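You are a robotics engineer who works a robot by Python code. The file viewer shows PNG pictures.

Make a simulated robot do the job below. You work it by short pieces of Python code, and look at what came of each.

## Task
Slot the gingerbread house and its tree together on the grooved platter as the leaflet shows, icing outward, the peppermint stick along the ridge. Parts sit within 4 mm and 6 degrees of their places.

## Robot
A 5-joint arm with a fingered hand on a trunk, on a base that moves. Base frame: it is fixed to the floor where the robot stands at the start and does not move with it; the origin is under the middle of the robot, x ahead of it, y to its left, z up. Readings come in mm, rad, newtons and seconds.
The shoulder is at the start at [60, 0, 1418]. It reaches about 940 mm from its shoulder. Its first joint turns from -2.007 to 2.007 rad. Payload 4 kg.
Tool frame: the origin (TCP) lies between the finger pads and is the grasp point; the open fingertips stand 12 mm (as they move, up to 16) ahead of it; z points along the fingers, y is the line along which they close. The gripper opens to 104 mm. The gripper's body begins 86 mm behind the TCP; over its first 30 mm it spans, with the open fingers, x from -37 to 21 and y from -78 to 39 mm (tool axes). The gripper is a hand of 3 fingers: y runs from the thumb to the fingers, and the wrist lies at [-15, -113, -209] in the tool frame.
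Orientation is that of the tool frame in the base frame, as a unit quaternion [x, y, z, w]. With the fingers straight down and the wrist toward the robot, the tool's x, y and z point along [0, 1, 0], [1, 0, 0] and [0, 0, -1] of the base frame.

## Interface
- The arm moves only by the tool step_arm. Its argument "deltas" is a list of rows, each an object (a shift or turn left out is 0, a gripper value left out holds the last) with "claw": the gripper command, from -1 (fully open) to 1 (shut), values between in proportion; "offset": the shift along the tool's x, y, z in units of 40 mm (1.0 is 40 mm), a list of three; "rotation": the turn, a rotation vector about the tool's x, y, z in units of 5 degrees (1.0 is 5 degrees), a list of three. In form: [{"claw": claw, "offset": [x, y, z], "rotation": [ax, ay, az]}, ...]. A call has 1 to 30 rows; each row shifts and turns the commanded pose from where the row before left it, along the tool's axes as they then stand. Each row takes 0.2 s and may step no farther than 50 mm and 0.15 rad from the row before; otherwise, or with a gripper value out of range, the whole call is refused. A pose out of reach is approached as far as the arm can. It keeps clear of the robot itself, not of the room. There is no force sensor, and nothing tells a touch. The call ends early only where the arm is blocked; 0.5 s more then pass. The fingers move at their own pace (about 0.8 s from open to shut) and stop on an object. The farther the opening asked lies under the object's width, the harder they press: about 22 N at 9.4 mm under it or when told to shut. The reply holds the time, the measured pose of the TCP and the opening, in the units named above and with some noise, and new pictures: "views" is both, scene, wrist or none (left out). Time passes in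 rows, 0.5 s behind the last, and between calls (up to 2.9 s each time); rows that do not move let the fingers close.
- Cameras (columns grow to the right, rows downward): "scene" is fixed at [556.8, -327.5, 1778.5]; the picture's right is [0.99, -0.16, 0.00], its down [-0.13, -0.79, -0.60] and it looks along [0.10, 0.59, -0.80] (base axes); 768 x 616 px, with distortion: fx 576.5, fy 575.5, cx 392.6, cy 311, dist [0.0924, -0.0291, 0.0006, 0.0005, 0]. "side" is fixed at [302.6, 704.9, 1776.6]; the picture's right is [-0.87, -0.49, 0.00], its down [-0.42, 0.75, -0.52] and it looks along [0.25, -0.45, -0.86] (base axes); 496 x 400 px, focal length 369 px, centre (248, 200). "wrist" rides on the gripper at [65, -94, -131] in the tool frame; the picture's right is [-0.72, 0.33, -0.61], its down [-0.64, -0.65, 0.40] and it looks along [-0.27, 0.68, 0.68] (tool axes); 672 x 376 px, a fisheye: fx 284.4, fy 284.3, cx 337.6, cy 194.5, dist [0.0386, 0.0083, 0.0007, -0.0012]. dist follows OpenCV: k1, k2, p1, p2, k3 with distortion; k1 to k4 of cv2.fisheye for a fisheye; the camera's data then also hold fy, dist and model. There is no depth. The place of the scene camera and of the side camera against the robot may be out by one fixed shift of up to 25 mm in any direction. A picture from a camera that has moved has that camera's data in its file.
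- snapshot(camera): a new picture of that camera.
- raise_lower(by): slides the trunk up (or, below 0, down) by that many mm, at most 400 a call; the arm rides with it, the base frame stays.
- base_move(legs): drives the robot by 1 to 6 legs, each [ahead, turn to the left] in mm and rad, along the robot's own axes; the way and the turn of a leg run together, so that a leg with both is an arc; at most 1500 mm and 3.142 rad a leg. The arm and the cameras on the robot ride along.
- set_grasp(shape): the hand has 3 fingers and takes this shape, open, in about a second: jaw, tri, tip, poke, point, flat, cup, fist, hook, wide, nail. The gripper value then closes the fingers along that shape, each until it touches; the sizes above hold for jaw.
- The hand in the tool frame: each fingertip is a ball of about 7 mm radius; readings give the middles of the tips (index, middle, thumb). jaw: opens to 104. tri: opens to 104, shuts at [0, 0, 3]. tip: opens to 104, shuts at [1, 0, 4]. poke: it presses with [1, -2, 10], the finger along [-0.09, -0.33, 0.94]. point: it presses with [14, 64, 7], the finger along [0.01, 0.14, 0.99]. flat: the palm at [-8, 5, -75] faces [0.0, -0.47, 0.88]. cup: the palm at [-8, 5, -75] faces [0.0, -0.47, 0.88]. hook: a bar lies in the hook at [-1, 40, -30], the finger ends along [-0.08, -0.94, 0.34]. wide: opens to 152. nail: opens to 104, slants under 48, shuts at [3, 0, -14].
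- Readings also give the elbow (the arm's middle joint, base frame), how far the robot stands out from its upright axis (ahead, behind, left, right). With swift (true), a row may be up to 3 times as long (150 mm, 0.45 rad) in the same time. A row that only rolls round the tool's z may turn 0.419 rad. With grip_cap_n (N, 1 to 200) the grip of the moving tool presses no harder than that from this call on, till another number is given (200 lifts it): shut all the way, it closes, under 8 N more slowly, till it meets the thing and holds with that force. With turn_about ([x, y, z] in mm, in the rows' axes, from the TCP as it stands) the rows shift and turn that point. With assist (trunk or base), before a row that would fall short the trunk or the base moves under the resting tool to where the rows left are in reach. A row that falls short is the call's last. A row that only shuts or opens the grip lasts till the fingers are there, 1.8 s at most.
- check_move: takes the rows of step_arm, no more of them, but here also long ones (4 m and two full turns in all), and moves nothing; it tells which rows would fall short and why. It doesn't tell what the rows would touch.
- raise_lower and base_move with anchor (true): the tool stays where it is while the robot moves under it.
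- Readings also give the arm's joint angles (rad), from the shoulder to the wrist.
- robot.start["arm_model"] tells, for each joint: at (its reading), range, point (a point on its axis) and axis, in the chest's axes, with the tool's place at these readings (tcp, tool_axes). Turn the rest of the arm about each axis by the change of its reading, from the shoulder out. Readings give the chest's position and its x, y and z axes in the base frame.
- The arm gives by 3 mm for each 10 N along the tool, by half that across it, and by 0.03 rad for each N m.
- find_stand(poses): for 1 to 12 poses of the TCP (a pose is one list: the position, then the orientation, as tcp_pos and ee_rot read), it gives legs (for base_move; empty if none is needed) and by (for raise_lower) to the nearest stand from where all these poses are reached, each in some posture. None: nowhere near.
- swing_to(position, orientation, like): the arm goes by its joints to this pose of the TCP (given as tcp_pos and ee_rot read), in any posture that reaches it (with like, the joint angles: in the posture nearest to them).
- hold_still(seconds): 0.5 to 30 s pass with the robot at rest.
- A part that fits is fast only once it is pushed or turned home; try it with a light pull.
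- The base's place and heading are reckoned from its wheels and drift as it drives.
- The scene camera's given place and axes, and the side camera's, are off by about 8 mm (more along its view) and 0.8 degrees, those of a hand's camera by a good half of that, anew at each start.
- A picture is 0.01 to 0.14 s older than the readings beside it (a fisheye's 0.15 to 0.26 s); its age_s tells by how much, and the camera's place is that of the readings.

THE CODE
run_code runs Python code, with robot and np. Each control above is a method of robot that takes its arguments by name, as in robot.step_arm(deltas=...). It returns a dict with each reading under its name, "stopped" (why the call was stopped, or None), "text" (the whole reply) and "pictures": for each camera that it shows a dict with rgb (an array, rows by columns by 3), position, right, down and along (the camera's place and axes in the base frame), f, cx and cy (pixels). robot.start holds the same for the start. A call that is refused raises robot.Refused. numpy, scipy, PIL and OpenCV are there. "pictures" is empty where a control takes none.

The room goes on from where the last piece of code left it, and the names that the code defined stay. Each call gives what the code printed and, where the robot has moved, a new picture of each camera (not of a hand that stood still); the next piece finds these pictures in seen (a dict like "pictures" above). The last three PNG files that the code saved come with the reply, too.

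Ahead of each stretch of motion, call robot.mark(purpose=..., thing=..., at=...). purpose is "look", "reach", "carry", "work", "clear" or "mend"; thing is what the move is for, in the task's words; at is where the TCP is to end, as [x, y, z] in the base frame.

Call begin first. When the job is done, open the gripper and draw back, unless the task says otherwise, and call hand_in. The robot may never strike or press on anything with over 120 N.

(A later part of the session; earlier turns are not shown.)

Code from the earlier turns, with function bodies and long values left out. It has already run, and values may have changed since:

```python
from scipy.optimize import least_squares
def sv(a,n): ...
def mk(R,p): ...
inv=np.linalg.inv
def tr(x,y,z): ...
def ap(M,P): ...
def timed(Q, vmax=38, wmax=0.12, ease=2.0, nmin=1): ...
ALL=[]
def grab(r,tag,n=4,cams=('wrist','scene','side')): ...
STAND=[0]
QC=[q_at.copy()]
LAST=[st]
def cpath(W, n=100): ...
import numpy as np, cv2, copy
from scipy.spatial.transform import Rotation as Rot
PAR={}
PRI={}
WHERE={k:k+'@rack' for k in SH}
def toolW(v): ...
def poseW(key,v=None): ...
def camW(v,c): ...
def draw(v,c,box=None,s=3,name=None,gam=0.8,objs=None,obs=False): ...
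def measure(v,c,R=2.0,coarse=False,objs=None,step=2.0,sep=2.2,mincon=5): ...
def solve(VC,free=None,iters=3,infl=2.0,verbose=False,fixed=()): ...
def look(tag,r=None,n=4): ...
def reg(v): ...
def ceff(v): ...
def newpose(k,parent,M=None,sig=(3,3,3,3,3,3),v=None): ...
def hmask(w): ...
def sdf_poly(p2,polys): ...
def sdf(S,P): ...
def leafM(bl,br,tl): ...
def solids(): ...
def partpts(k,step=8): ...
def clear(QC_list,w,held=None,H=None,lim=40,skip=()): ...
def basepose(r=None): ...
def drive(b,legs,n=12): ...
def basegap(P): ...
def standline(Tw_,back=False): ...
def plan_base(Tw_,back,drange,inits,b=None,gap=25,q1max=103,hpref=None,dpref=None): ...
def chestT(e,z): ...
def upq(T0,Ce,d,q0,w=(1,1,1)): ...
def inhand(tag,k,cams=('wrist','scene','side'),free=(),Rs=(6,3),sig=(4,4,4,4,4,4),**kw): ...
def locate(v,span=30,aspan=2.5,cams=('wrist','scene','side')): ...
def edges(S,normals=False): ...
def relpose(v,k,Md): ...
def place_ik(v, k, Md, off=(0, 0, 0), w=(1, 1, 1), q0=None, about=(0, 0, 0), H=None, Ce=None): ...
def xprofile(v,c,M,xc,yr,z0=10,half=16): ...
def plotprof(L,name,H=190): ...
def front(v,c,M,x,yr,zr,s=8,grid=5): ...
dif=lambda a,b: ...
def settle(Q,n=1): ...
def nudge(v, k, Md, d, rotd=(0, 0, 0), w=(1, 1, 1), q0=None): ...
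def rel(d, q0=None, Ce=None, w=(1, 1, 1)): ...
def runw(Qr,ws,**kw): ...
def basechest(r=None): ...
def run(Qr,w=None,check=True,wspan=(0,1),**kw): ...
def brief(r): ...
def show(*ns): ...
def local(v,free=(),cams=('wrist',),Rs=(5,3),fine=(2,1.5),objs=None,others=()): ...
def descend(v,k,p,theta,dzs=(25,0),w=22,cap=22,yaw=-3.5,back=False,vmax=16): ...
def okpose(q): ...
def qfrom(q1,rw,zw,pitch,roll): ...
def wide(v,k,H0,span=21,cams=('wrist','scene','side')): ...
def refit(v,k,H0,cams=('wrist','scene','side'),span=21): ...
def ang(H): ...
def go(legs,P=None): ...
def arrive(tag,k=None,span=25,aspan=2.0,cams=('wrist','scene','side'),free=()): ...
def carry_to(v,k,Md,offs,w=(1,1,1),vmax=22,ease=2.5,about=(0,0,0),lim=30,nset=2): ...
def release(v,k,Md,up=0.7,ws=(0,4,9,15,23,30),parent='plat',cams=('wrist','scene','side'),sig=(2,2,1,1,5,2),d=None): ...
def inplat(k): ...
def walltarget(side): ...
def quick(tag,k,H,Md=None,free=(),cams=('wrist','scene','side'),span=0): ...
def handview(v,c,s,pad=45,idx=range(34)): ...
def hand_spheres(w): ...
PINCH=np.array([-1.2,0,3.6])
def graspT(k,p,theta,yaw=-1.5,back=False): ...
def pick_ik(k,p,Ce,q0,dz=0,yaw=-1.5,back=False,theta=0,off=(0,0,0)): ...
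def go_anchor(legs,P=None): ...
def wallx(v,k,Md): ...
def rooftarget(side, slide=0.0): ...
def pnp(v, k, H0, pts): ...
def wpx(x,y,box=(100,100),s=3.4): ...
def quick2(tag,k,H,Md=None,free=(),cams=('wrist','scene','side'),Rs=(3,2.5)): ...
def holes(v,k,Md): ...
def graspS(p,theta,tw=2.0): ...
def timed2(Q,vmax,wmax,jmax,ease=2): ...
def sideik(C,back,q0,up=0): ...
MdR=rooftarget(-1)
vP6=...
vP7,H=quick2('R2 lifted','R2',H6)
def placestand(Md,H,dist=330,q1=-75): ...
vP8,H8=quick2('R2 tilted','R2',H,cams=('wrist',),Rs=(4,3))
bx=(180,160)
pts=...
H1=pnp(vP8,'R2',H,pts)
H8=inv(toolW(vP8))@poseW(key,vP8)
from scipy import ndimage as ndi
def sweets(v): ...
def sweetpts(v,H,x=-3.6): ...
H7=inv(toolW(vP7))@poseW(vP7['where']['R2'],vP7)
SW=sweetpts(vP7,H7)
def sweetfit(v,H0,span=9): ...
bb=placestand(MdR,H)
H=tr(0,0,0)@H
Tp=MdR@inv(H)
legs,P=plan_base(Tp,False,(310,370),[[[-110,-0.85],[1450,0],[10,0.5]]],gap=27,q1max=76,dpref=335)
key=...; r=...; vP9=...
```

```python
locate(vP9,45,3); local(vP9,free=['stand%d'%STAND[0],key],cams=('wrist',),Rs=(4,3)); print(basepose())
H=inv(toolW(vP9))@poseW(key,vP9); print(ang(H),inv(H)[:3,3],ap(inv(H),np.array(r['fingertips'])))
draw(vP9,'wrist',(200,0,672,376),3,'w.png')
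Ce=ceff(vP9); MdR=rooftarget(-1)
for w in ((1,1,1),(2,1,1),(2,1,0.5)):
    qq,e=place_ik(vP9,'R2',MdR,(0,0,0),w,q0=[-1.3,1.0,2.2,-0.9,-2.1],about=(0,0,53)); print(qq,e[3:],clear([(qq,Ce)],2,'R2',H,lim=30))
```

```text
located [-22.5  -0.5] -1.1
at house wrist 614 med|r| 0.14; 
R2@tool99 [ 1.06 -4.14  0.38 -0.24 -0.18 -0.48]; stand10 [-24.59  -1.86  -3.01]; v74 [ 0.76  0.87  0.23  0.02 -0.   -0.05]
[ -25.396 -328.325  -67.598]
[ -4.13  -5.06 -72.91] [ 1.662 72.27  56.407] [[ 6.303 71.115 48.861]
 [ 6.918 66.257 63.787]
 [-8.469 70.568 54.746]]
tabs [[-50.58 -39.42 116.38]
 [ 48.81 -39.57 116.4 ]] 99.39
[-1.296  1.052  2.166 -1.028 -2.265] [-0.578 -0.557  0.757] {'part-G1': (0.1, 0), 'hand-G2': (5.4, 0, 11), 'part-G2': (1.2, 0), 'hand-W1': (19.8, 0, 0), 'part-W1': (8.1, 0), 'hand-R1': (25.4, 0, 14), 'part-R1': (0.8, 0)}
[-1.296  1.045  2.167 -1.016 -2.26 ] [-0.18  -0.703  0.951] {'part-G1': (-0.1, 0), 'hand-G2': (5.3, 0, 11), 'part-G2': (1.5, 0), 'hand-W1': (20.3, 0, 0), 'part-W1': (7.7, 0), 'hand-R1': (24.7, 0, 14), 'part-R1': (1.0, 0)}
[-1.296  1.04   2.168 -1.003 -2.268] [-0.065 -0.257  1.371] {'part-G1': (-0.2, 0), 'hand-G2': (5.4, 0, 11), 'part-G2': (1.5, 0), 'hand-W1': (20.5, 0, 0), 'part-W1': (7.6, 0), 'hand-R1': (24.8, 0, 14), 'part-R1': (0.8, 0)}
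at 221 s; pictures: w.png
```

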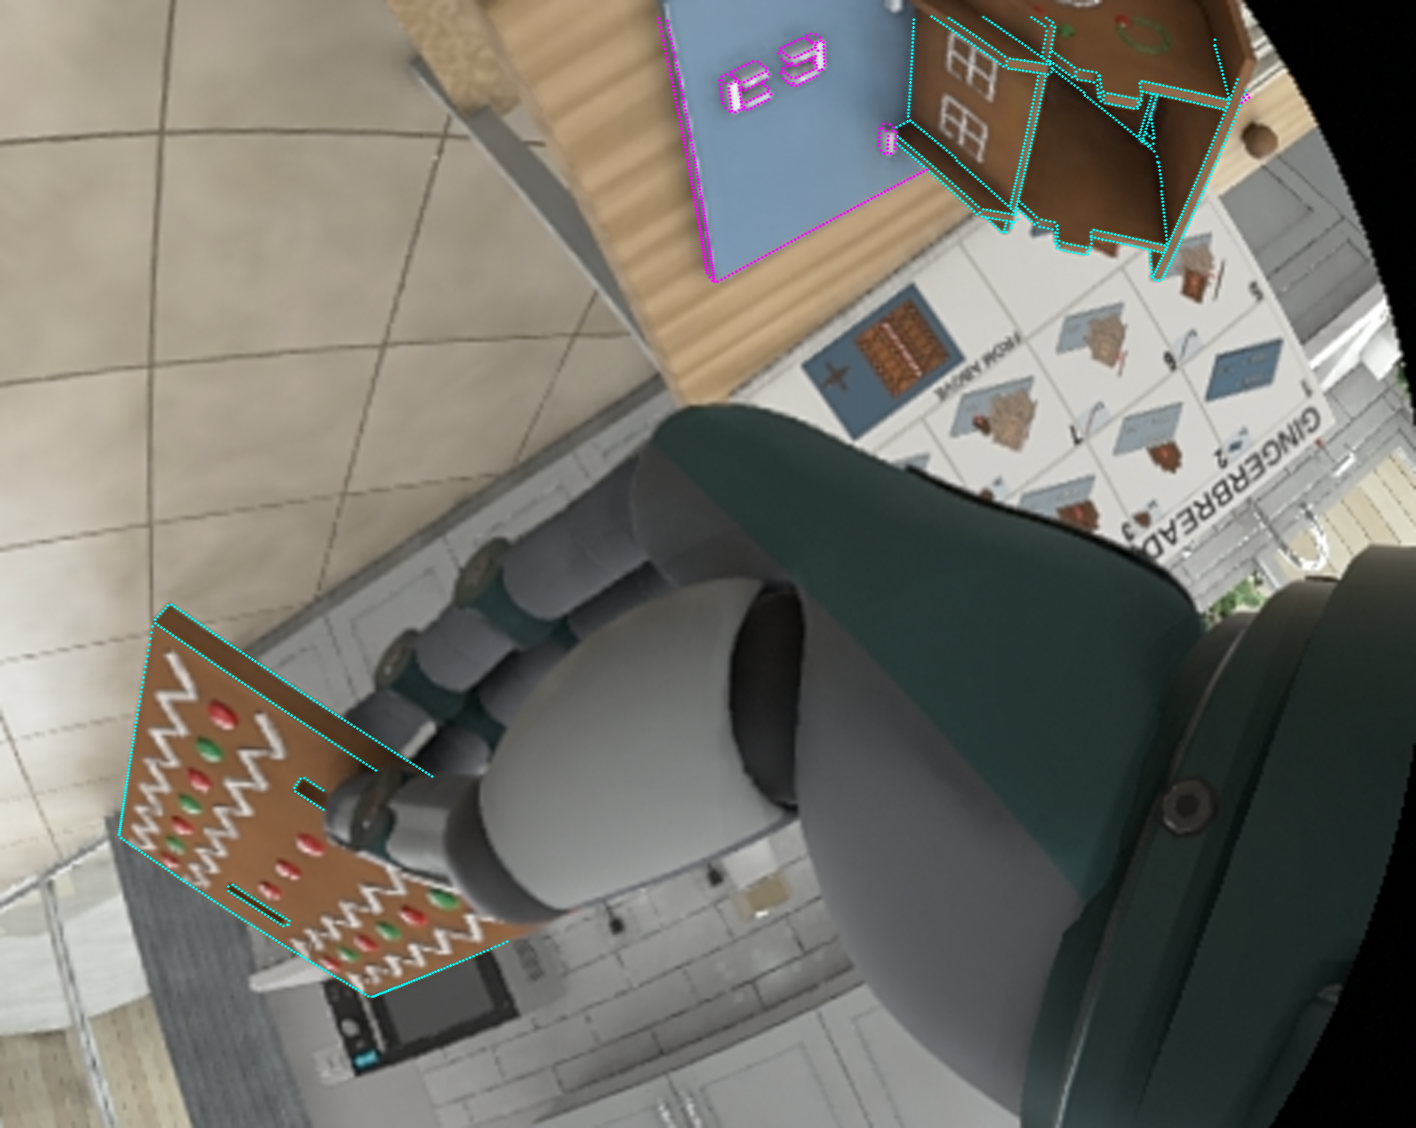

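```python
qe,e=place_ik(vP9,'R2',MdR,(-38,1,-1),(2,1,1),q0=qq,about=(0,0,53)); qd,_=place_ik(vP9,'R2',MdR,(-100,2,0),(2,1,1),q0=qe,about=(0,0,53))
Q=cpath([QC[0],qd,qe]); cl=clear([(q,Ce) for q in Q],2,'R2',H,lim=60); print(cl); Qr=timed(Q,vmax=32,wmax=0.09,ease=3); print(len(Qr),Qr[-1])
assert min(x[0] for x in cl.values())>12
r=run(settle(Qr,2))
def quick3(tag,H,Md,free=('G1','G2')):
    v=grab(LAST[0],tag,4); reg(v); u=ALL[-2]
    if u['stand']==v['stand']: PAR['v%d'%v['id']][:]=0.7*PAR['v%d'%u['id']]
    Hs=sweetfit(v,H,span=4.5); key=newpose('R2','tool',M=toolW(v)@Hs,v=v,sig=(4,4,4,3,3,3)); F=[key]+[newpose(j,'plat',v=v,sig=(.5,.5,.3,.3,.7,.4)) for j in free]
    local(v,free=F,cams=('wrist','scene','side'),Rs=(4,2.5))
    H=inv(toolW(v))@poseW(key,v); print('w',v['r']['grip_width'],'in hand',ang(H),inv(H)[:3,3],relpose(v,'R2',Md)); holes(v,'R2',rooftarget(-1)); return v,H
vQ1,H=quick3('R2 over slope',H,MdR,free=())
draw(vQ1,'wrist',(180,60,520,376),3.6,'w.png'); draw(vQ1,'scene',(350,360,530,530),6,'s.png')
```

```text
{'hand-G2': (13.7, 99, 11), 'hand-R1': (26.3, 97, 15), 'part-G2': (23.6, 99), 'part-G1': (25.2, 99), 'hand-W1': (37.8, 99, 2), 'part-R1': (36.9, 99), 'part-W1': (44.3, 99)}
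17 [-1.248  0.977  2.225 -1.02  -2.295]
t 225.1 stopped None tcp [648.8, -18.3, 1011.4] w 2.3 tips [[6.5, 5.4, 2.9], [-9.2, 4.9, 3.1], [1.8, -9.8, 3.0]] q [-1.251  0.974  2.232 -1.023 -2.288] chest z 1335.3
 q err (deg) [-0.165 -0.191  0.384 -0.166  0.414]
sweets: med px 0.25 move [ 0.22 -0.33 -0.49 -0.48  0.45 -0.22]
R2 over slope wrist 842 med|r| 0.22; R2 over slope scene 1368 med|r| 0.16; R2 over slope side 920 med|r| 0.17; 
R2@tool100 [-0.13  0.38  0.21  0.06  0.09  0.14]; v75 [ 2.3  -1.41  0.7   0.01  0.16 -0.04]
w 2.3 in hand [ -3.83  -5.61 -73.44] [ 2.209 71.381 56.135] [-40.737   3.607  -3.634   0.871   0.771  -0.239]
tabs [[-50.58 -39.42 116.38]
 [ 48.81 -39.57 116.4 ]] 99.39
 hole -49.77 [-40.23   2.8   -4.4 ]
 hole 49.77 [-39.81   2.79  -2.89]
at 225 s; pictures: scene, wrist, side, w.png, s.png
```

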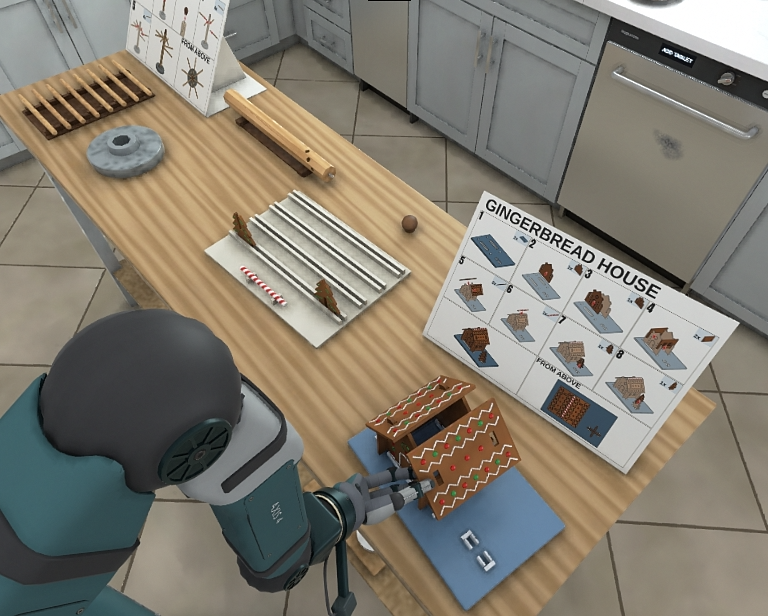

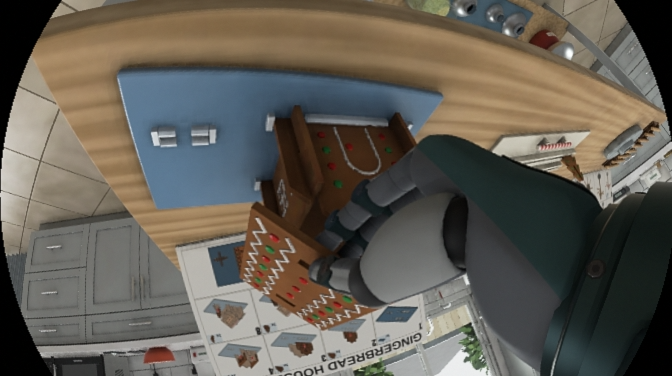

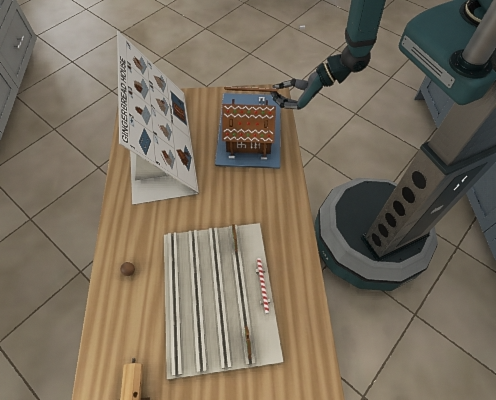

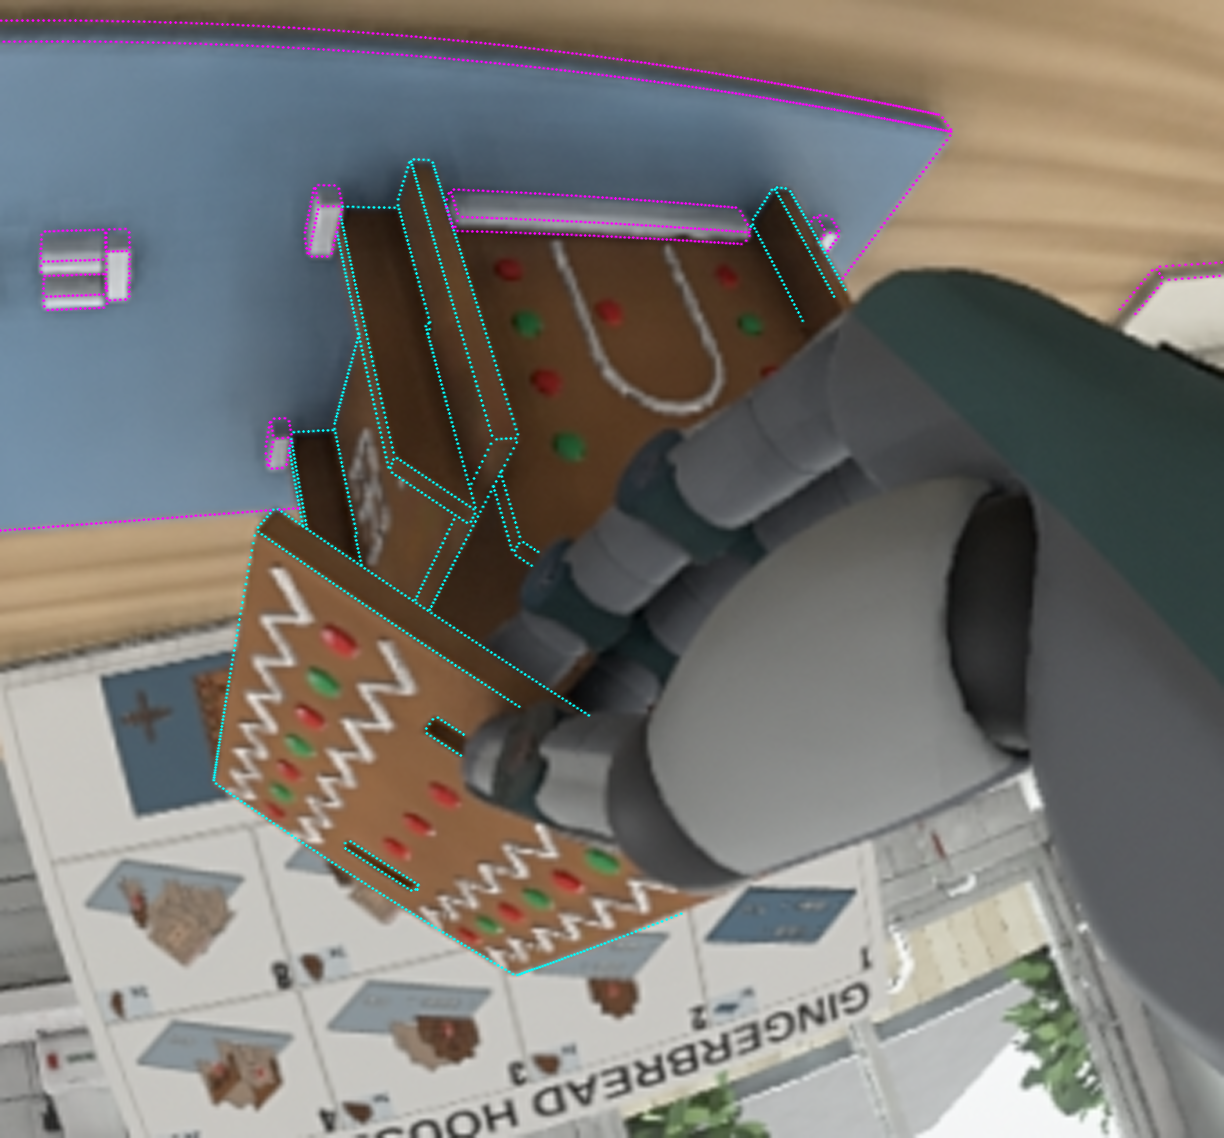

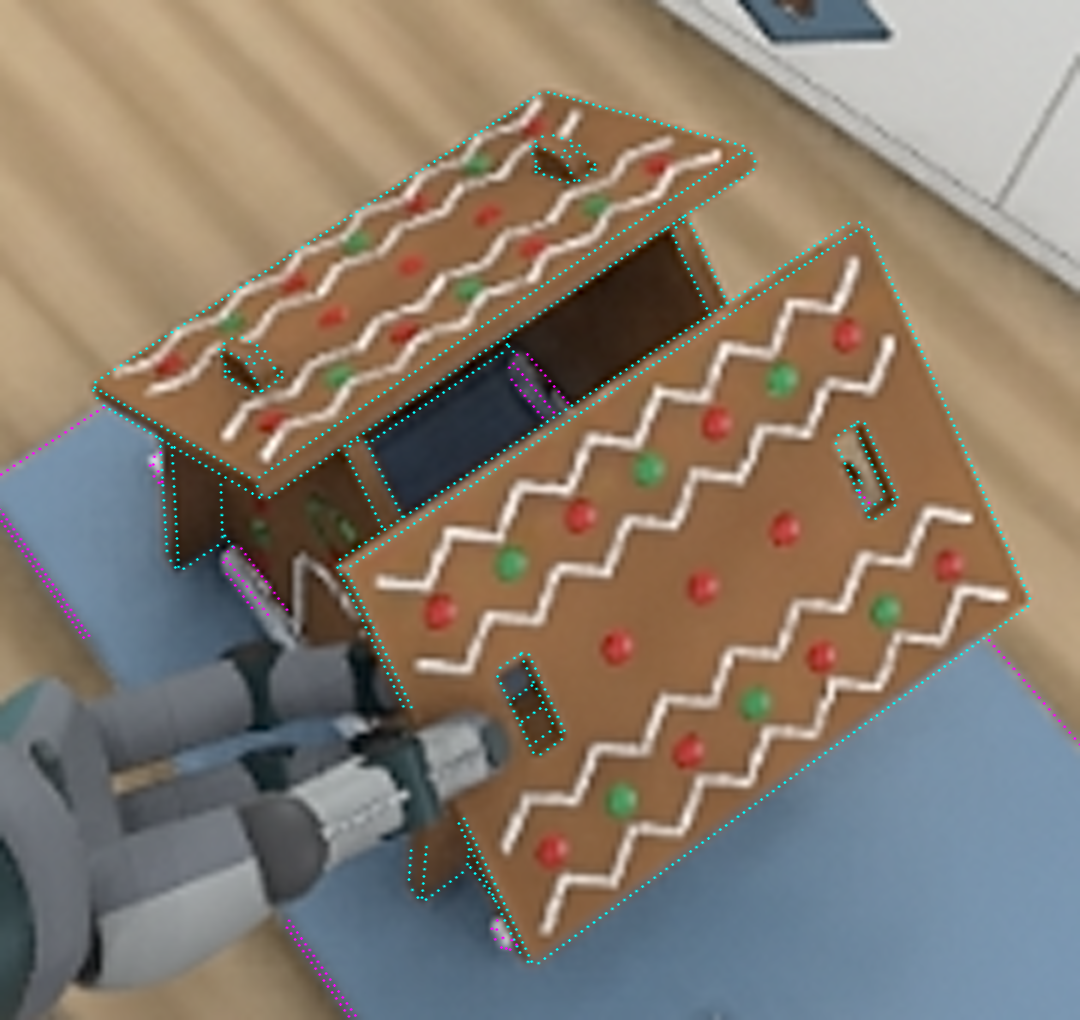

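```python
def compare(v,k,Md):
    key=v['where'][k]; n='v%d'%v['id']; sv_=(PAR[key].copy(),PAR[n].copy(),PRI[n][1].copy()); out={}
    for cams in (('scene','side'),('wrist',)):
        PRI[n][1][:]=[5,5,5,1,1,1]
        F={key} if cams[0]=='scene' else {key,n}
        for R in (2.5,2,1.5):
            for c in cams: measure(v,c,R)
            solve([(v,c) for c in cams],free=lambda x:x in F,iters=2,verbose=(R==1.5))
        print(cams,relpose(v,k,Md)); holes(v,k,Md); out[cams[0]]=poseW(key,v)
        PAR[key][:]=sv_[0]; PAR[n][:]=sv_[1]
    PRI[n][1][:]=sv_[2]; return out
compare(vQ1,'R2',MdR)
```

```text
R2 over slope scene 1372 med|r| 0.14; R2 over slope side 902 med|r| 0.17; 
('scene', 'side') [-38.269   2.929  -4.715   0.683   0.089  -0.025]
 hole -49.77 [-38.21   2.3   -5.31]
 hole 49.77 [-38.16   2.29  -4.13]
R2 over slope wrist 844 med|r| 0.19; 
('wrist',) [-40.101   1.307  -3.871   0.969   0.622  -0.344]
 hole -49.77 [-39.83   0.41  -4.72]
 hole 49.77 [-39.22   0.4   -3.04]
at 225 s; pictures: none, as the robot has not moved
```

```python
def setpose(v,k,M):
    key=newpose(k,'tool',M=M,v=v); return inv(toolW(v))@M
o=compare(vQ1,'R2',MdR); Hc=setpose(vQ1,'R2',o['scene']@tr(-0.3,-0.2,0.4))
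Qr=carry_to(vQ1,'R2',MdR,[(-18.5,0,0)],w=(2,1,1),vmax=7,ease=1.5,about=(0,0,53)); print(len(Qr))
r=run(Qr)
vQ2,H=quick3('R2 over tabs',H,MdR,free=())
o=compare(vQ2,'R2',MdR)
draw(vQ2,'wrist',(180,60,520,376),3.6,'w.png'); 
a=draw(vQ2,'scene',(360,365,530,520),6); b_=draw(vQ2,'scene',(360,365,530,520),6,objs=[]); sv(np.hstack([a,b_]),'s.png')
```

```text
R2 over slope scene 1372 med|r| 0.14; R2 over slope side 902 med|r| 0.17; 
('scene', 'side') [-38.269   2.929  -4.715   0.683   0.089  -0.025]
 hole -49.77 [-38.21   2.3   -5.31]
 hole 49.77 [-38.16   2.29  -4.13]
R2 over slope wrist 844 med|r| 0.19; 
('wrist',) [-40.101   1.307  -3.871   0.969   0.622  -0.344]
 hole -49.77 [-39.83   0.41  -4.72]
 hole 49.77 [-39.22   0.4   -3.04]
resid [-0.16  -0.599  0.817] {'part-G1': (4.4, 5), 'hand-G2': (5.3, 5, 11), 'part-G2': (5.7, 5), 'hand-R1': (24.5, 5, 14), 'part-R1': (19.3, 5), 'hand-W1': (28.1, 5, 1), 'part-W1': (23.6, 5)}
8
t 226.6 stopped None tcp [643.5, -2.4, 1002.2] w 1.4 tips [[6.5, 5.4, 2.9], [-10.8, 5.0, 3.4], [0.3, -9.3, 3.3]] q [-1.281  1.012  2.197 -1.031 -2.274] chest z 1335.3
 q err (deg) [-0.219 -0.091  0.202 -0.239  0.389]
sweets: med px 0.27 move [ 0.11  0.33  0.37  0.32  1.48 -0.5 ]
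R2 over tabs wrist 814 med|r| 0.23; R2 over tabs scene 1362 med|r| 0.16; R2 over tabs side 913 med|r| 0.17; 
R2@tool102 [-0.23  0.31  0.12  0.1   0.22  0.14]; v76 [ 1.28 -2.9   2.59  0.05  0.11  0.1 ]
w 1.4 in hand [ -3.22  -5.27 -74.98] [ 2.078 71.514 56.027] [-21.113   0.527  -0.292   1.434   0.607   0.218]
tabs [[-50.58 -39.42 116.38]
 [ 48.81 -39.57 116.4 ]] 99.39
 hole -49.77 [-20.36  -0.79  -1.56]
 hole 49.77 [-20.73  -0.82   0.93]
R2 over tabs scene 1363 med|r| 0.15; R2 over tabs side 913 med|r| 0.17; 
('scene', 'side') [-18.227  -0.249  -1.785   1.294  -0.041   0.87 ]
 hole -49.77 [-17.5   -1.43  -2.92]
 hole 49.77 [-19.01  -1.47  -0.67]
R2 over tabs wrist 819 med|r| 0.19; 
('wrist',) [-20.526  -1.544  -0.378   1.468   0.512   0.013]
 hole -49.77 [-20.04  -2.89  -1.67]
 hole 49.77 [-20.06  -2.92   0.88]
at 227 s; pictures: scene, wrist, side, w.png
```

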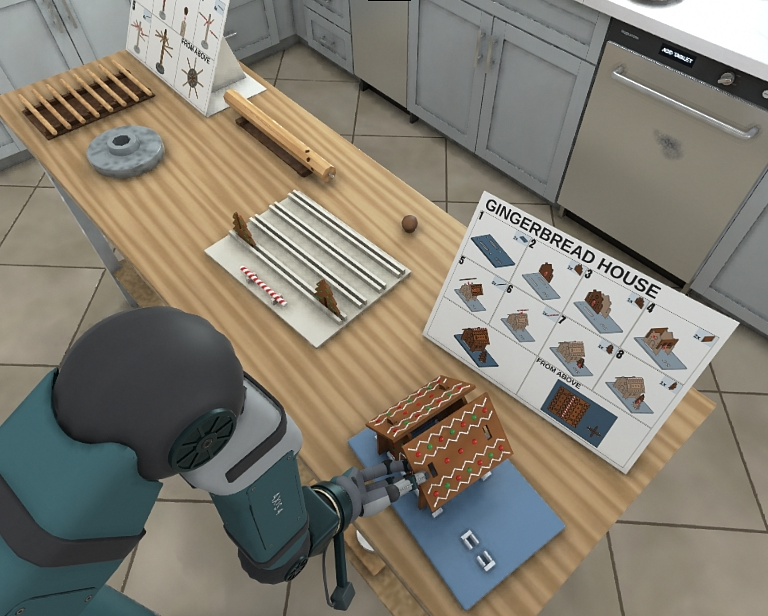

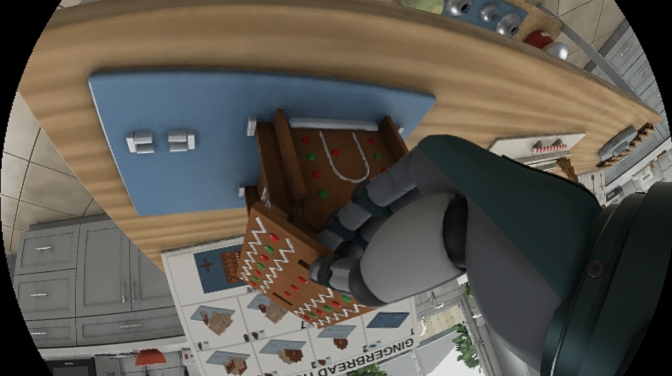

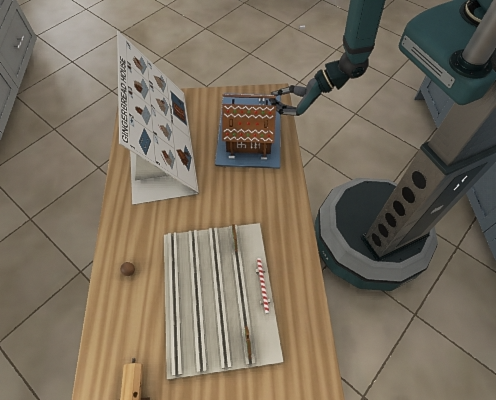

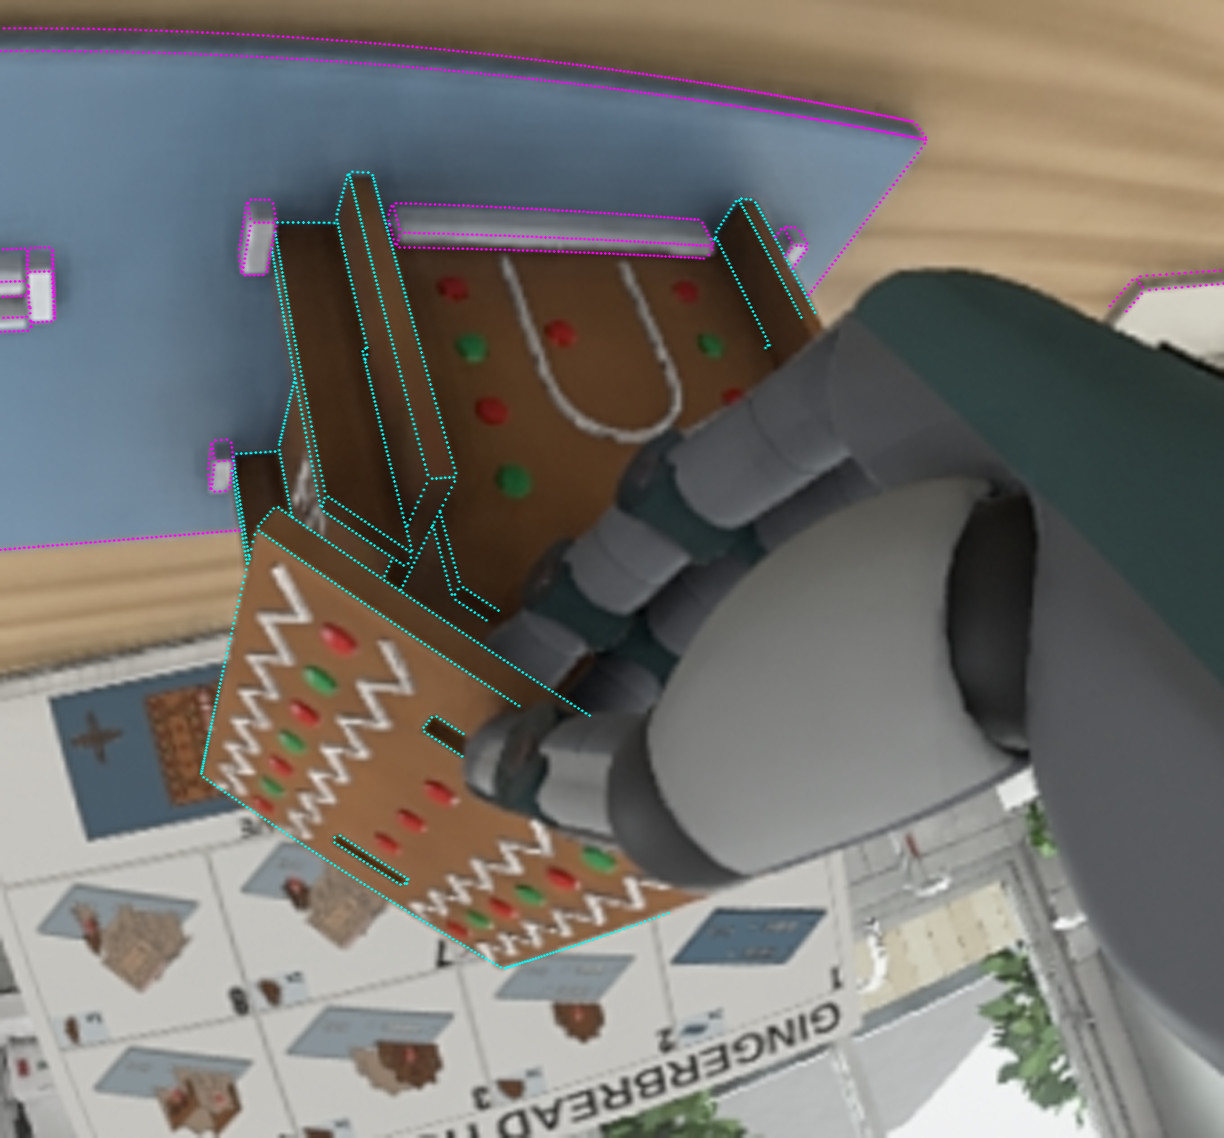

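```python
Ms=inv(MdR)@o['scene']; Mw=inv(MdR)@o['wrist']
Mm=mk(Rot.from_rotvec(np.radians([1.36,0.2,0.5])).as_matrix(),[0,0,0]); c=np.array([0,0,53.25]); Mm[:3,3]=c+np.array([-18.7,-1.55,-1.2])-Mm[:3,:3]@c
Hc=setpose(vQ2,'R2',MdR@Mm)
Qr=carry_to(vQ2,'R2',MdR,[(-16.3,0,-0.3),(-9.5,0,-0.3)],w=(3,1,1),vmax=3,ease=1.2,about=(0,0,53)); print(len(Qr))
r=run(Qr)
vQ3,H=quick3('R2 on tabs',H,MdR,free=())
o=compare(vQ3,'R2',MdR)
draw(vQ3,'wrist',(180,60,520,376),3.2,'w.png'); 
a=draw(vQ3,'scene',(360,365,530,520),5); b_=draw(vQ3,'scene',(360,365,530,520),5,objs=[]); sv(np.hstack([a,b_]),'s2.png')
```

```text
resid [-0.01  -0.077  0.11 ] {'part-G1': (1.4, 3), 'hand-G2': (4.1, 0, 11), 'part-G2': (1.3, 3), 'hand-W1': (23.7, 5, 1), 'part-W1': (16.4, 5), 'hand-R1': (23.3, 0, 14), 'part-R1': (10.6, 5)}
8
t 228.2 stopped None tcp [638.5, 1.3, 995.0] w 1.4 tips [[6.5, 5.4, 2.9], [-10.8, 5.0, 3.4], [0.3, -9.3, 3.3]] q [-1.293  1.047  2.187 -1.08  -2.276] chest z 1335.4
 q err (deg) [-0.201 -0.24   0.363 -0.356  0.263]
sweets: med px 0.29 move [ 0.08  0.14  0.45  4.1  -0.06  1.62]
R2 on tabs wrist 816 med|r| 0.31; R2 on tabs scene 1360 med|r| 0.16; R2 on tabs side 915 med|r| 0.17; 
R2@tool104 [-0.88  1.43  0.21  0.34  0.49  0.24]; v77 [ 2.72 -2.03  1.81 -0.01  0.03 -0.04]
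w 1.4 in hand [ -4.3   -1.29 -74.95] [ 2.365 70.824 55.652] [-17.269   1.275   0.962  -0.22    0.507  -4.111]
tabs [[-50.58 -39.42 116.38]
 [ 48.81 -39.57 116.4 ]] 99.39
 hole -49.77 [-20.36   1.59   1.17]
 hole 49.77 [-13.22   1.33   0.75]
R2 on tabs scene 1356 med|r| 0.15; R2 on tabs side 915 med|r| 0.17; 
('scene', 'side') [-14.677   0.763   0.345  -0.322  -0.375  -4.242]
 hole -49.77 [-18.7    1.21   0.61]
 hole 49.77 [-11.33   0.94   0.08]
R2 on tabs wrist 826 med|r| 0.24; 
('wrist',) [-16.139  -2.428   0.593  -0.444   0.133  -4.248]
 hole -49.77 [-19.69  -1.88   0.98]
 hole 49.77 [-12.31  -2.16   0.2 ]
at 228 s; pictures: scene, wrist, side, w.png, s2.png
```

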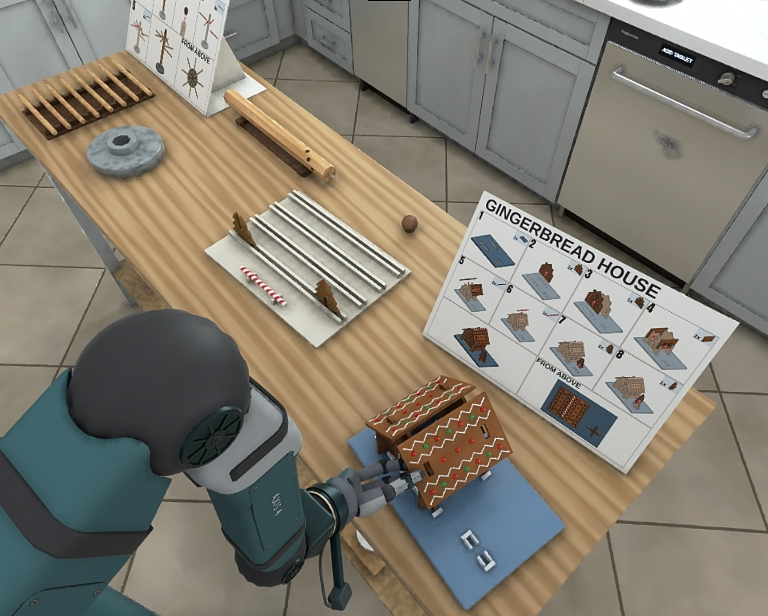

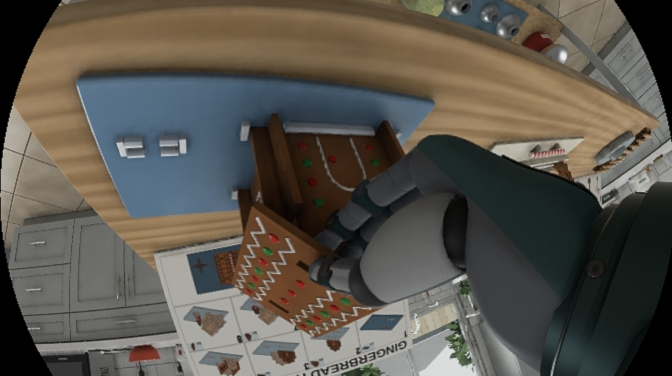

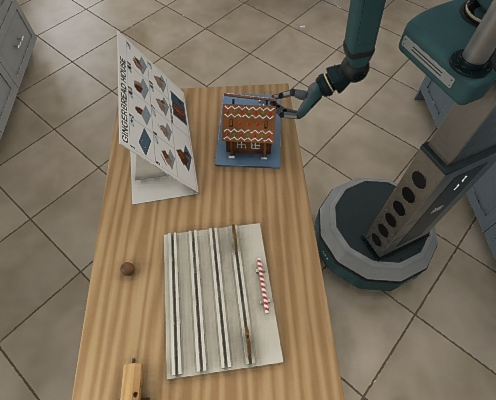

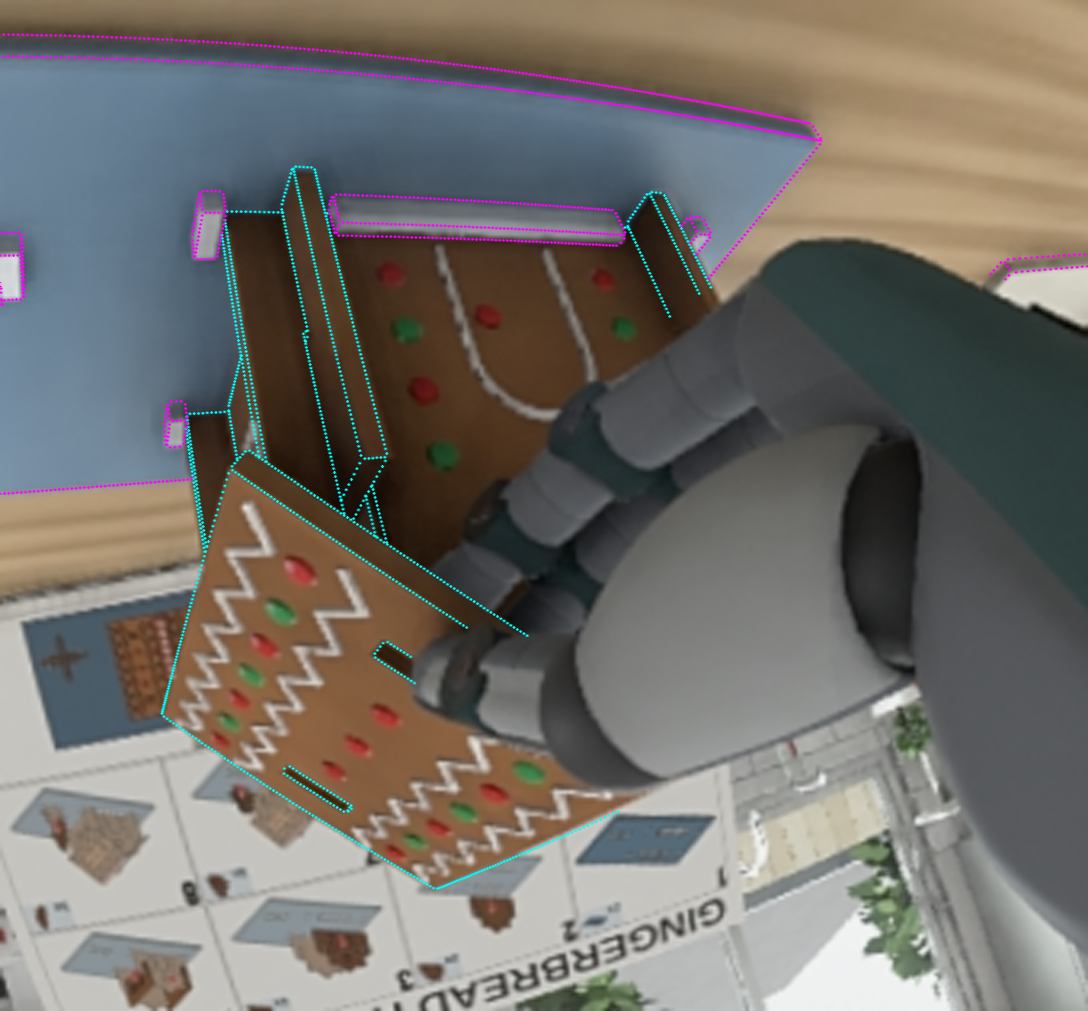

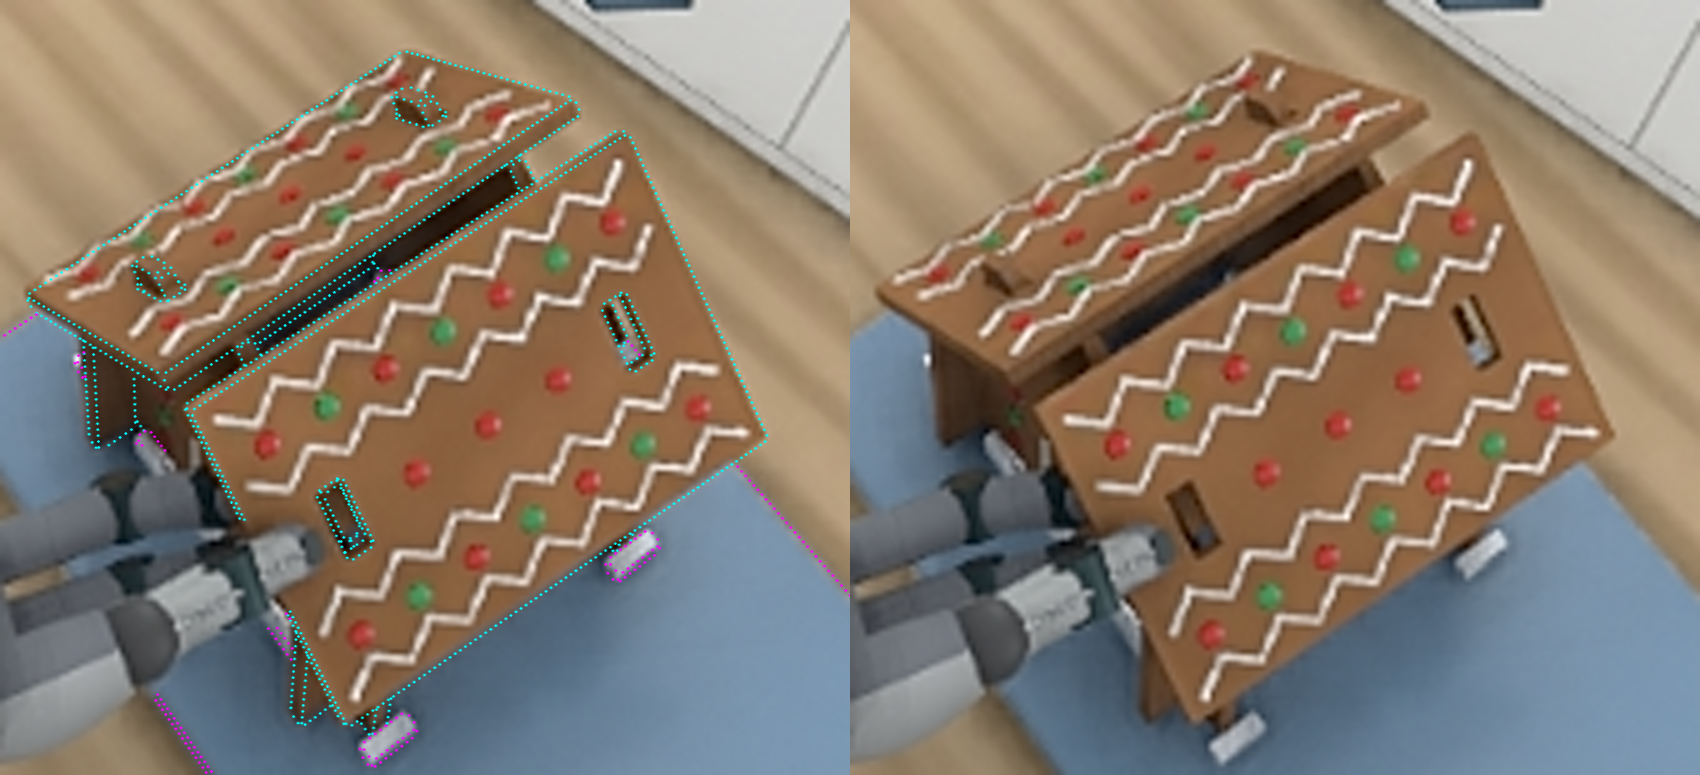

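```python
vv=grab(LAST[0],'zoom',10)
def zoom(img,box,s=22,gam=0.6,gain=1.25):
    x0,y0,x1,y1=box; a=cv2.resize(np.asarray(img,np.float32)[y0:y1,x0:x1],None,fx=s,fy=s,interpolation=cv2.INTER_CUBIC); return np.clip(255*(np.clip(a*gain,0,255)/255)**gam,0,255).astype(np.uint8).copy()
key=vQ3['where']['R2']; sv0=PAR[key].copy()
cam=camW(vQ3,'scene'); out=[]
for box,y0,g in (((417,455,443,482),49.77,'G2'),((473,418,499,445),-49.77,'G1')):
    a=zoom(vv['scene']['rgb'],box); b_=a.copy(); s=22
    def poly(P_,col):
        uv=(cam.proj(P_)-[box[0],box[1]]+.5)*s-.5; cv2.polylines(b_,[np.round(uv).astype(np.int32)],True,col,1,cv2.LINE_AA)
    for x,col in ((-2.82,(0,255,255)),(2.82,(0,120,255))): poly(ap(o['scene'],np.array([[x,y0-4.43,41.7],[x,y0+4.43,41.7],[x,y0+4.43,64.8],[x,y0-4.43,64.8]])),col)
    sg=-1 if g=='G2' else 1
    poly(ap(poseW(WHERE[g]),np.array([[-2.82,sg*52.24,116.6],[2.82,sg*52.24,116.6],[2.82,sg*41.2,127.7],[-2.82,sg*41.2,127.7]])),(255,255,0))
    out.append(np.hstack([a,b_]))
sv(np.vstack(out),'z.png')
for k in('G1','G2'): M=inplat(k); print(k,M[:3,3],np.degrees(Rot.from_matrix(M[:3,:3]).as_euler('ZYX')))
```

```text
G1 [49.085 -0.283  2.008] [-179.847    0.19    -0.129]
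G2 [-50.278  -0.35    1.919] [-0.019 -0.143  0.018]
at 228 s; pictures: z.png
```

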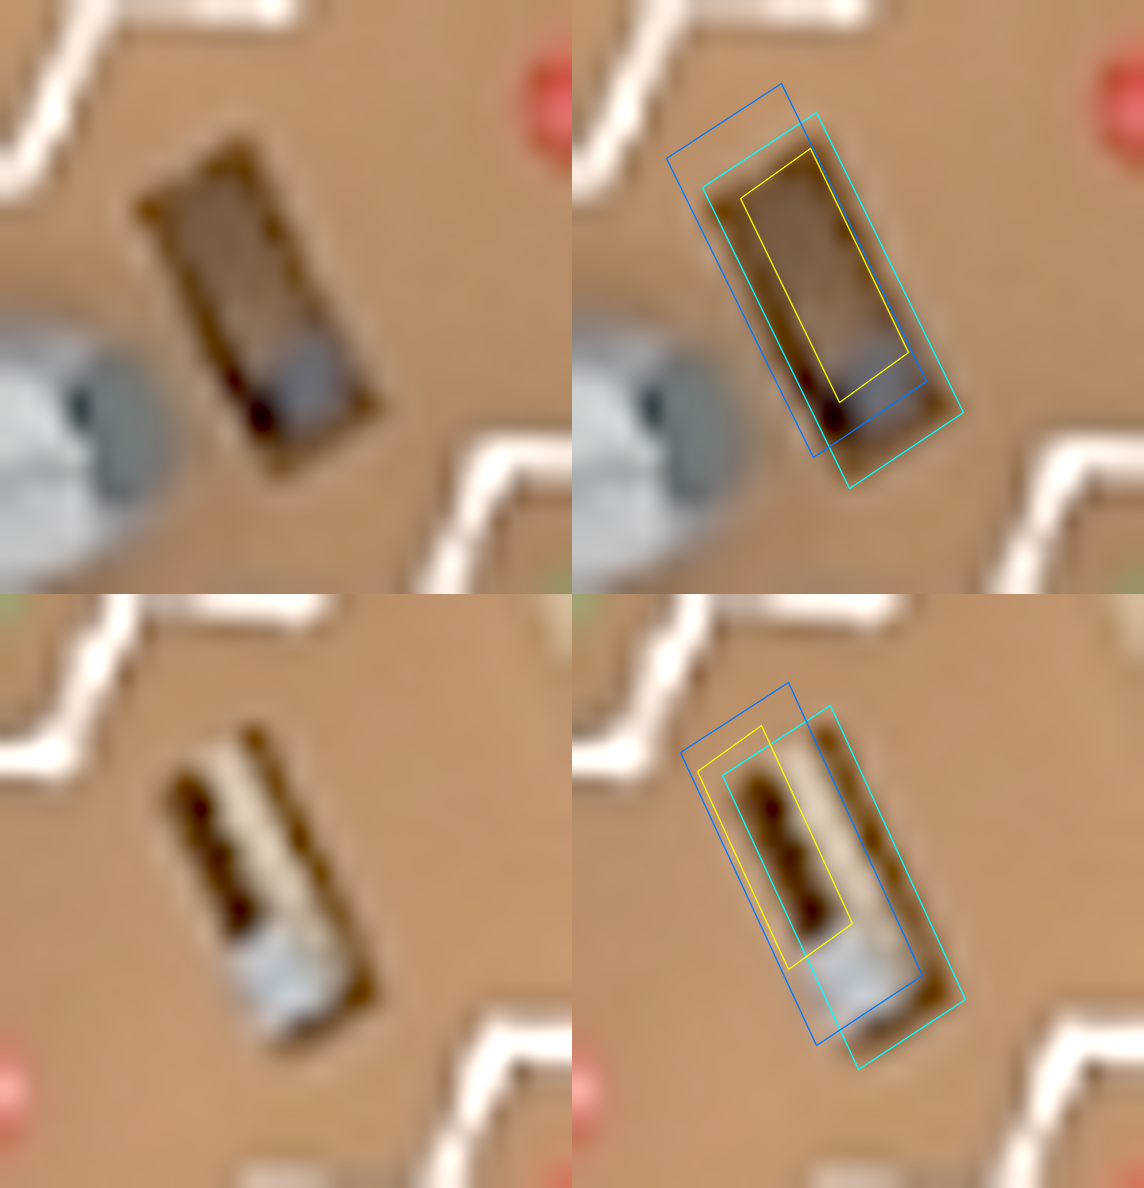

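```python
robot.mark(purpose='mend',thing='second roof panel',at=(MdR@inv(H))[:3,3].tolist())
Ce=ceff(vQ3); Rm=MdR[:3,:3]
qa=rel(Rm@np.array([-4,-0.3,0]),Ce=Ce); qb=rel(Rm@np.array([-4.5,-1.4,0.2]),Ce=Ce)
r=run(np.array([QC[0],(QC[0]+qa)/2,qa,qb,qb,qb]))
vQ4,H=quick3('R2 lifted off',H,MdR,free=())
o=compare(vQ4,'R2',MdR)
def holezoom(v,M,name='z.png',n=10):
    vv=grab(LAST[0],'zoom',n); cam=camW(v,'scene'); out=[]
    for y0,g in ((49.77,'G2'),(-49.77,'G1')):
        c=cam.proj(ap(M,np.array([[0,y0,53.25]])))[0].round().astype(int); box=(c[0]-13,c[1]-13,c[0]+13,c[1]+14)
        a=zoom(vv['scene']['rgb'],box,gam=0.8,gain=1.4); b_=a.copy(); s=22
        def poly(P_,col):
            uv=(cam.proj(P_)-[box[0],box[1]]+.5)*s-.5; cv2.polylines(b_,[np.round(uv).astype(np.int32)],True,col,1,cv2.LINE_AA)
        for x,col in ((-2.82,(0,255,255)),(2.82,(0,120,255))): poly(ap(M,np.array([[x,y0-4.43,41.7],[x,y0+4.43,41.7],[x,y0+4.43,64.8],[x,y0-4.43,64.8]])),col)
        sg=-1 if g=='G2' else 1
        poly(ap(poseW(WHERE[g]),np.array([[-2.82,sg*52.24,116.6],[2.82,sg*52.24,116.6],[2.82,sg*41.2,127.7],[-2.82,sg*41.2,127.7]])),(255,255,0))
        out.append(np.hstack([a,b_]))
    sv(np.vstack(out),name)
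holezoom(vQ4,o['scene'])
```

```text
t 229.3 stopped None tcp [642.2, 0.6, 998.0] w 1.3 tips [[6.5, 5.4, 2.9], [-10.8, 5.0, 3.4], [0.3, -9.3, 3.3]] q [-1.286  1.037  2.189 -1.066 -2.279] chest z 1335.3
 q err (deg) [-0.163 -0.228  0.259  0.08   0.287]
Traceback (most recent call last):
  File "code126", line 5, in <module>
    vQ4,H=quick3('R2 lifted off',H,MdR,free=())
          ~~~~~~^^^^^^^^^^^^^^^^^^^^^^^^^^^^^^^
  File "code121", line 7, in quick3
    if u['stand']==v['stand']: PAR['v%d'%v['id']][:]=0.7*PAR['v%d'%u['id']]
                                                                   ~^^^^^^
KeyError: 'id'
at 229 s; pictures: scene, wrist, side
```

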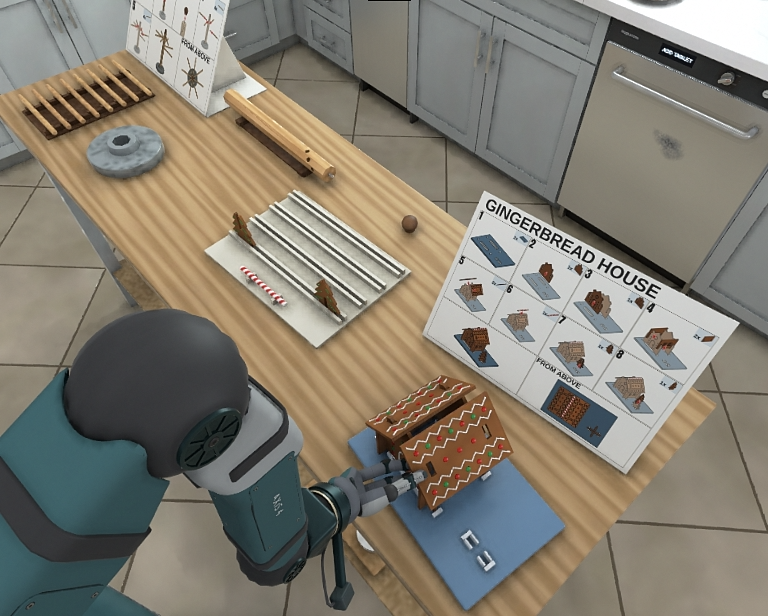

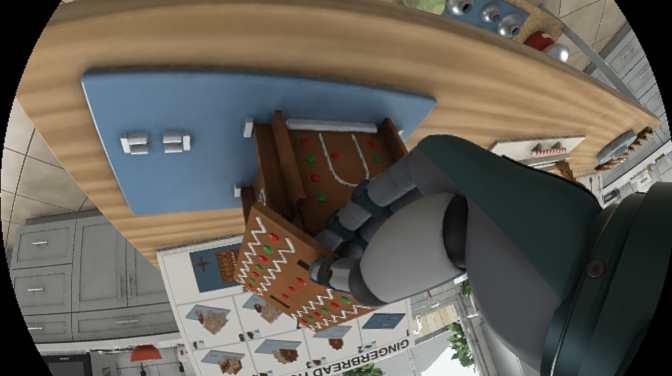

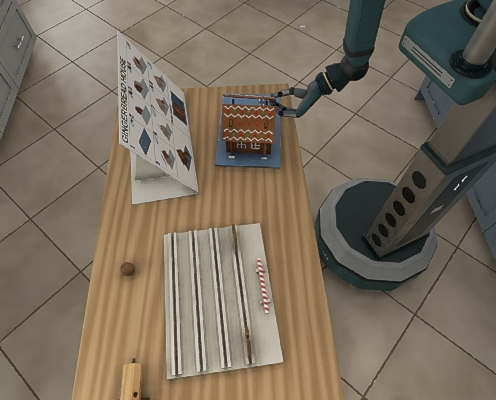

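```python
ALL[:]=[v for v in ALL if 'id' in v]; ALL.pop()
vQ4,H=quick3('R2 lifted off',H,MdR,free=())
o=compare(vQ4,'R2',MdR)
def holezoom(v,M,name='z.png',n=10):
    img=np.mean([np.asarray(robot.snapshot(camera='scene')['pictures']['scene']['rgb'],np.float32) for i in range(n)],0); cam=camW(v,'scene'); out=[]
    for y0,g in ((49.77,'G2'),(-49.77,'G1')):
        c=cam.proj(ap(M,np.array([[0,y0,53.25]])))[0].round().astype(int); box=(c[0]-13,c[1]-13,c[0]+13,c[1]+14)
        a=zoom(img,box,gam=0.8,gain=1.4); b_=a.copy(); s=22
        def poly(P_,col):
            uv=(cam.proj(P_)-[box[0],box[1]]+.5)*s-.5; cv2.polylines(b_,[np.round(uv).astype(np.int32)],True,col,1,cv2.LINE_AA)
        for x,col in ((-2.82,(0,255,255)),(2.82,(0,120,255))): poly(ap(M,np.array([[x,y0-4.43,41.7],[x,y0+4.43,41.7],[x,y0+4.43,64.8],[x,y0-4.43,64.8]])),col)
        sg=-1 if g=='G2' else 1
        poly(ap(poseW(WHERE[g]),np.array([[-2.82,sg*52.24,116.6],[2.82,sg*52.24,116.6],[2.82,sg*41.2,127.7],[-2.82,sg*41.2,127.7]])),(255,255,0))
        out.append(np.hstack([a,b_]))
    sv(np.vstack(out),name)
holezoom(vQ4,o['scene'])
```

```text
sweets: med px 0.24 move [ 0.21  0.78  1.01 -2.13  0.33 -0.18]
R2 lifted off wrist 815 med|r| 0.32; R2 lifted off scene 1364 med|r| 0.16; R2 lifted off side 907 med|r| 0.17; 
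R2@tool105 [-0.36  0.33  0.26  0.02  0.35  0.15]; v78 [ 2.77 -1.33  2.25 -0.09  0.02 -0.08]
w 1.3 in hand [ -3.76  -3.45 -75.42] [ 2.009 71.453 55.876] [-18.205  -0.391  -0.17    0.582   0.618  -1.972]
tabs [[-50.58 -39.42 116.38]
 [ 48.81 -39.57 116.4 ]] 99.39
 hole -49.77 [-19.35  -0.91  -0.67]
 hole 49.77 [-15.92  -0.97   0.32]
R2 lifted off scene 1367 med|r| 0.15; R2 lifted off side 908 med|r| 0.17; 
('scene', 'side') [-15.846  -0.883  -0.776   0.431  -0.166  -1.617]
 hole -49.77 [-17.41  -1.26  -1.15]
 hole 49.77 [-14.6  -1.3  -0.4]
R2 lifted off wrist 823 med|r| 0.22; 
('wrist',) [-17.344  -3.3    -0.457   0.631   0.352  -1.928]
 hole -49.77 [-18.7   -3.86  -1.  ]
 hole 49.77 [-15.35  -3.92   0.08]
at 229 s; pictures: z.png
```

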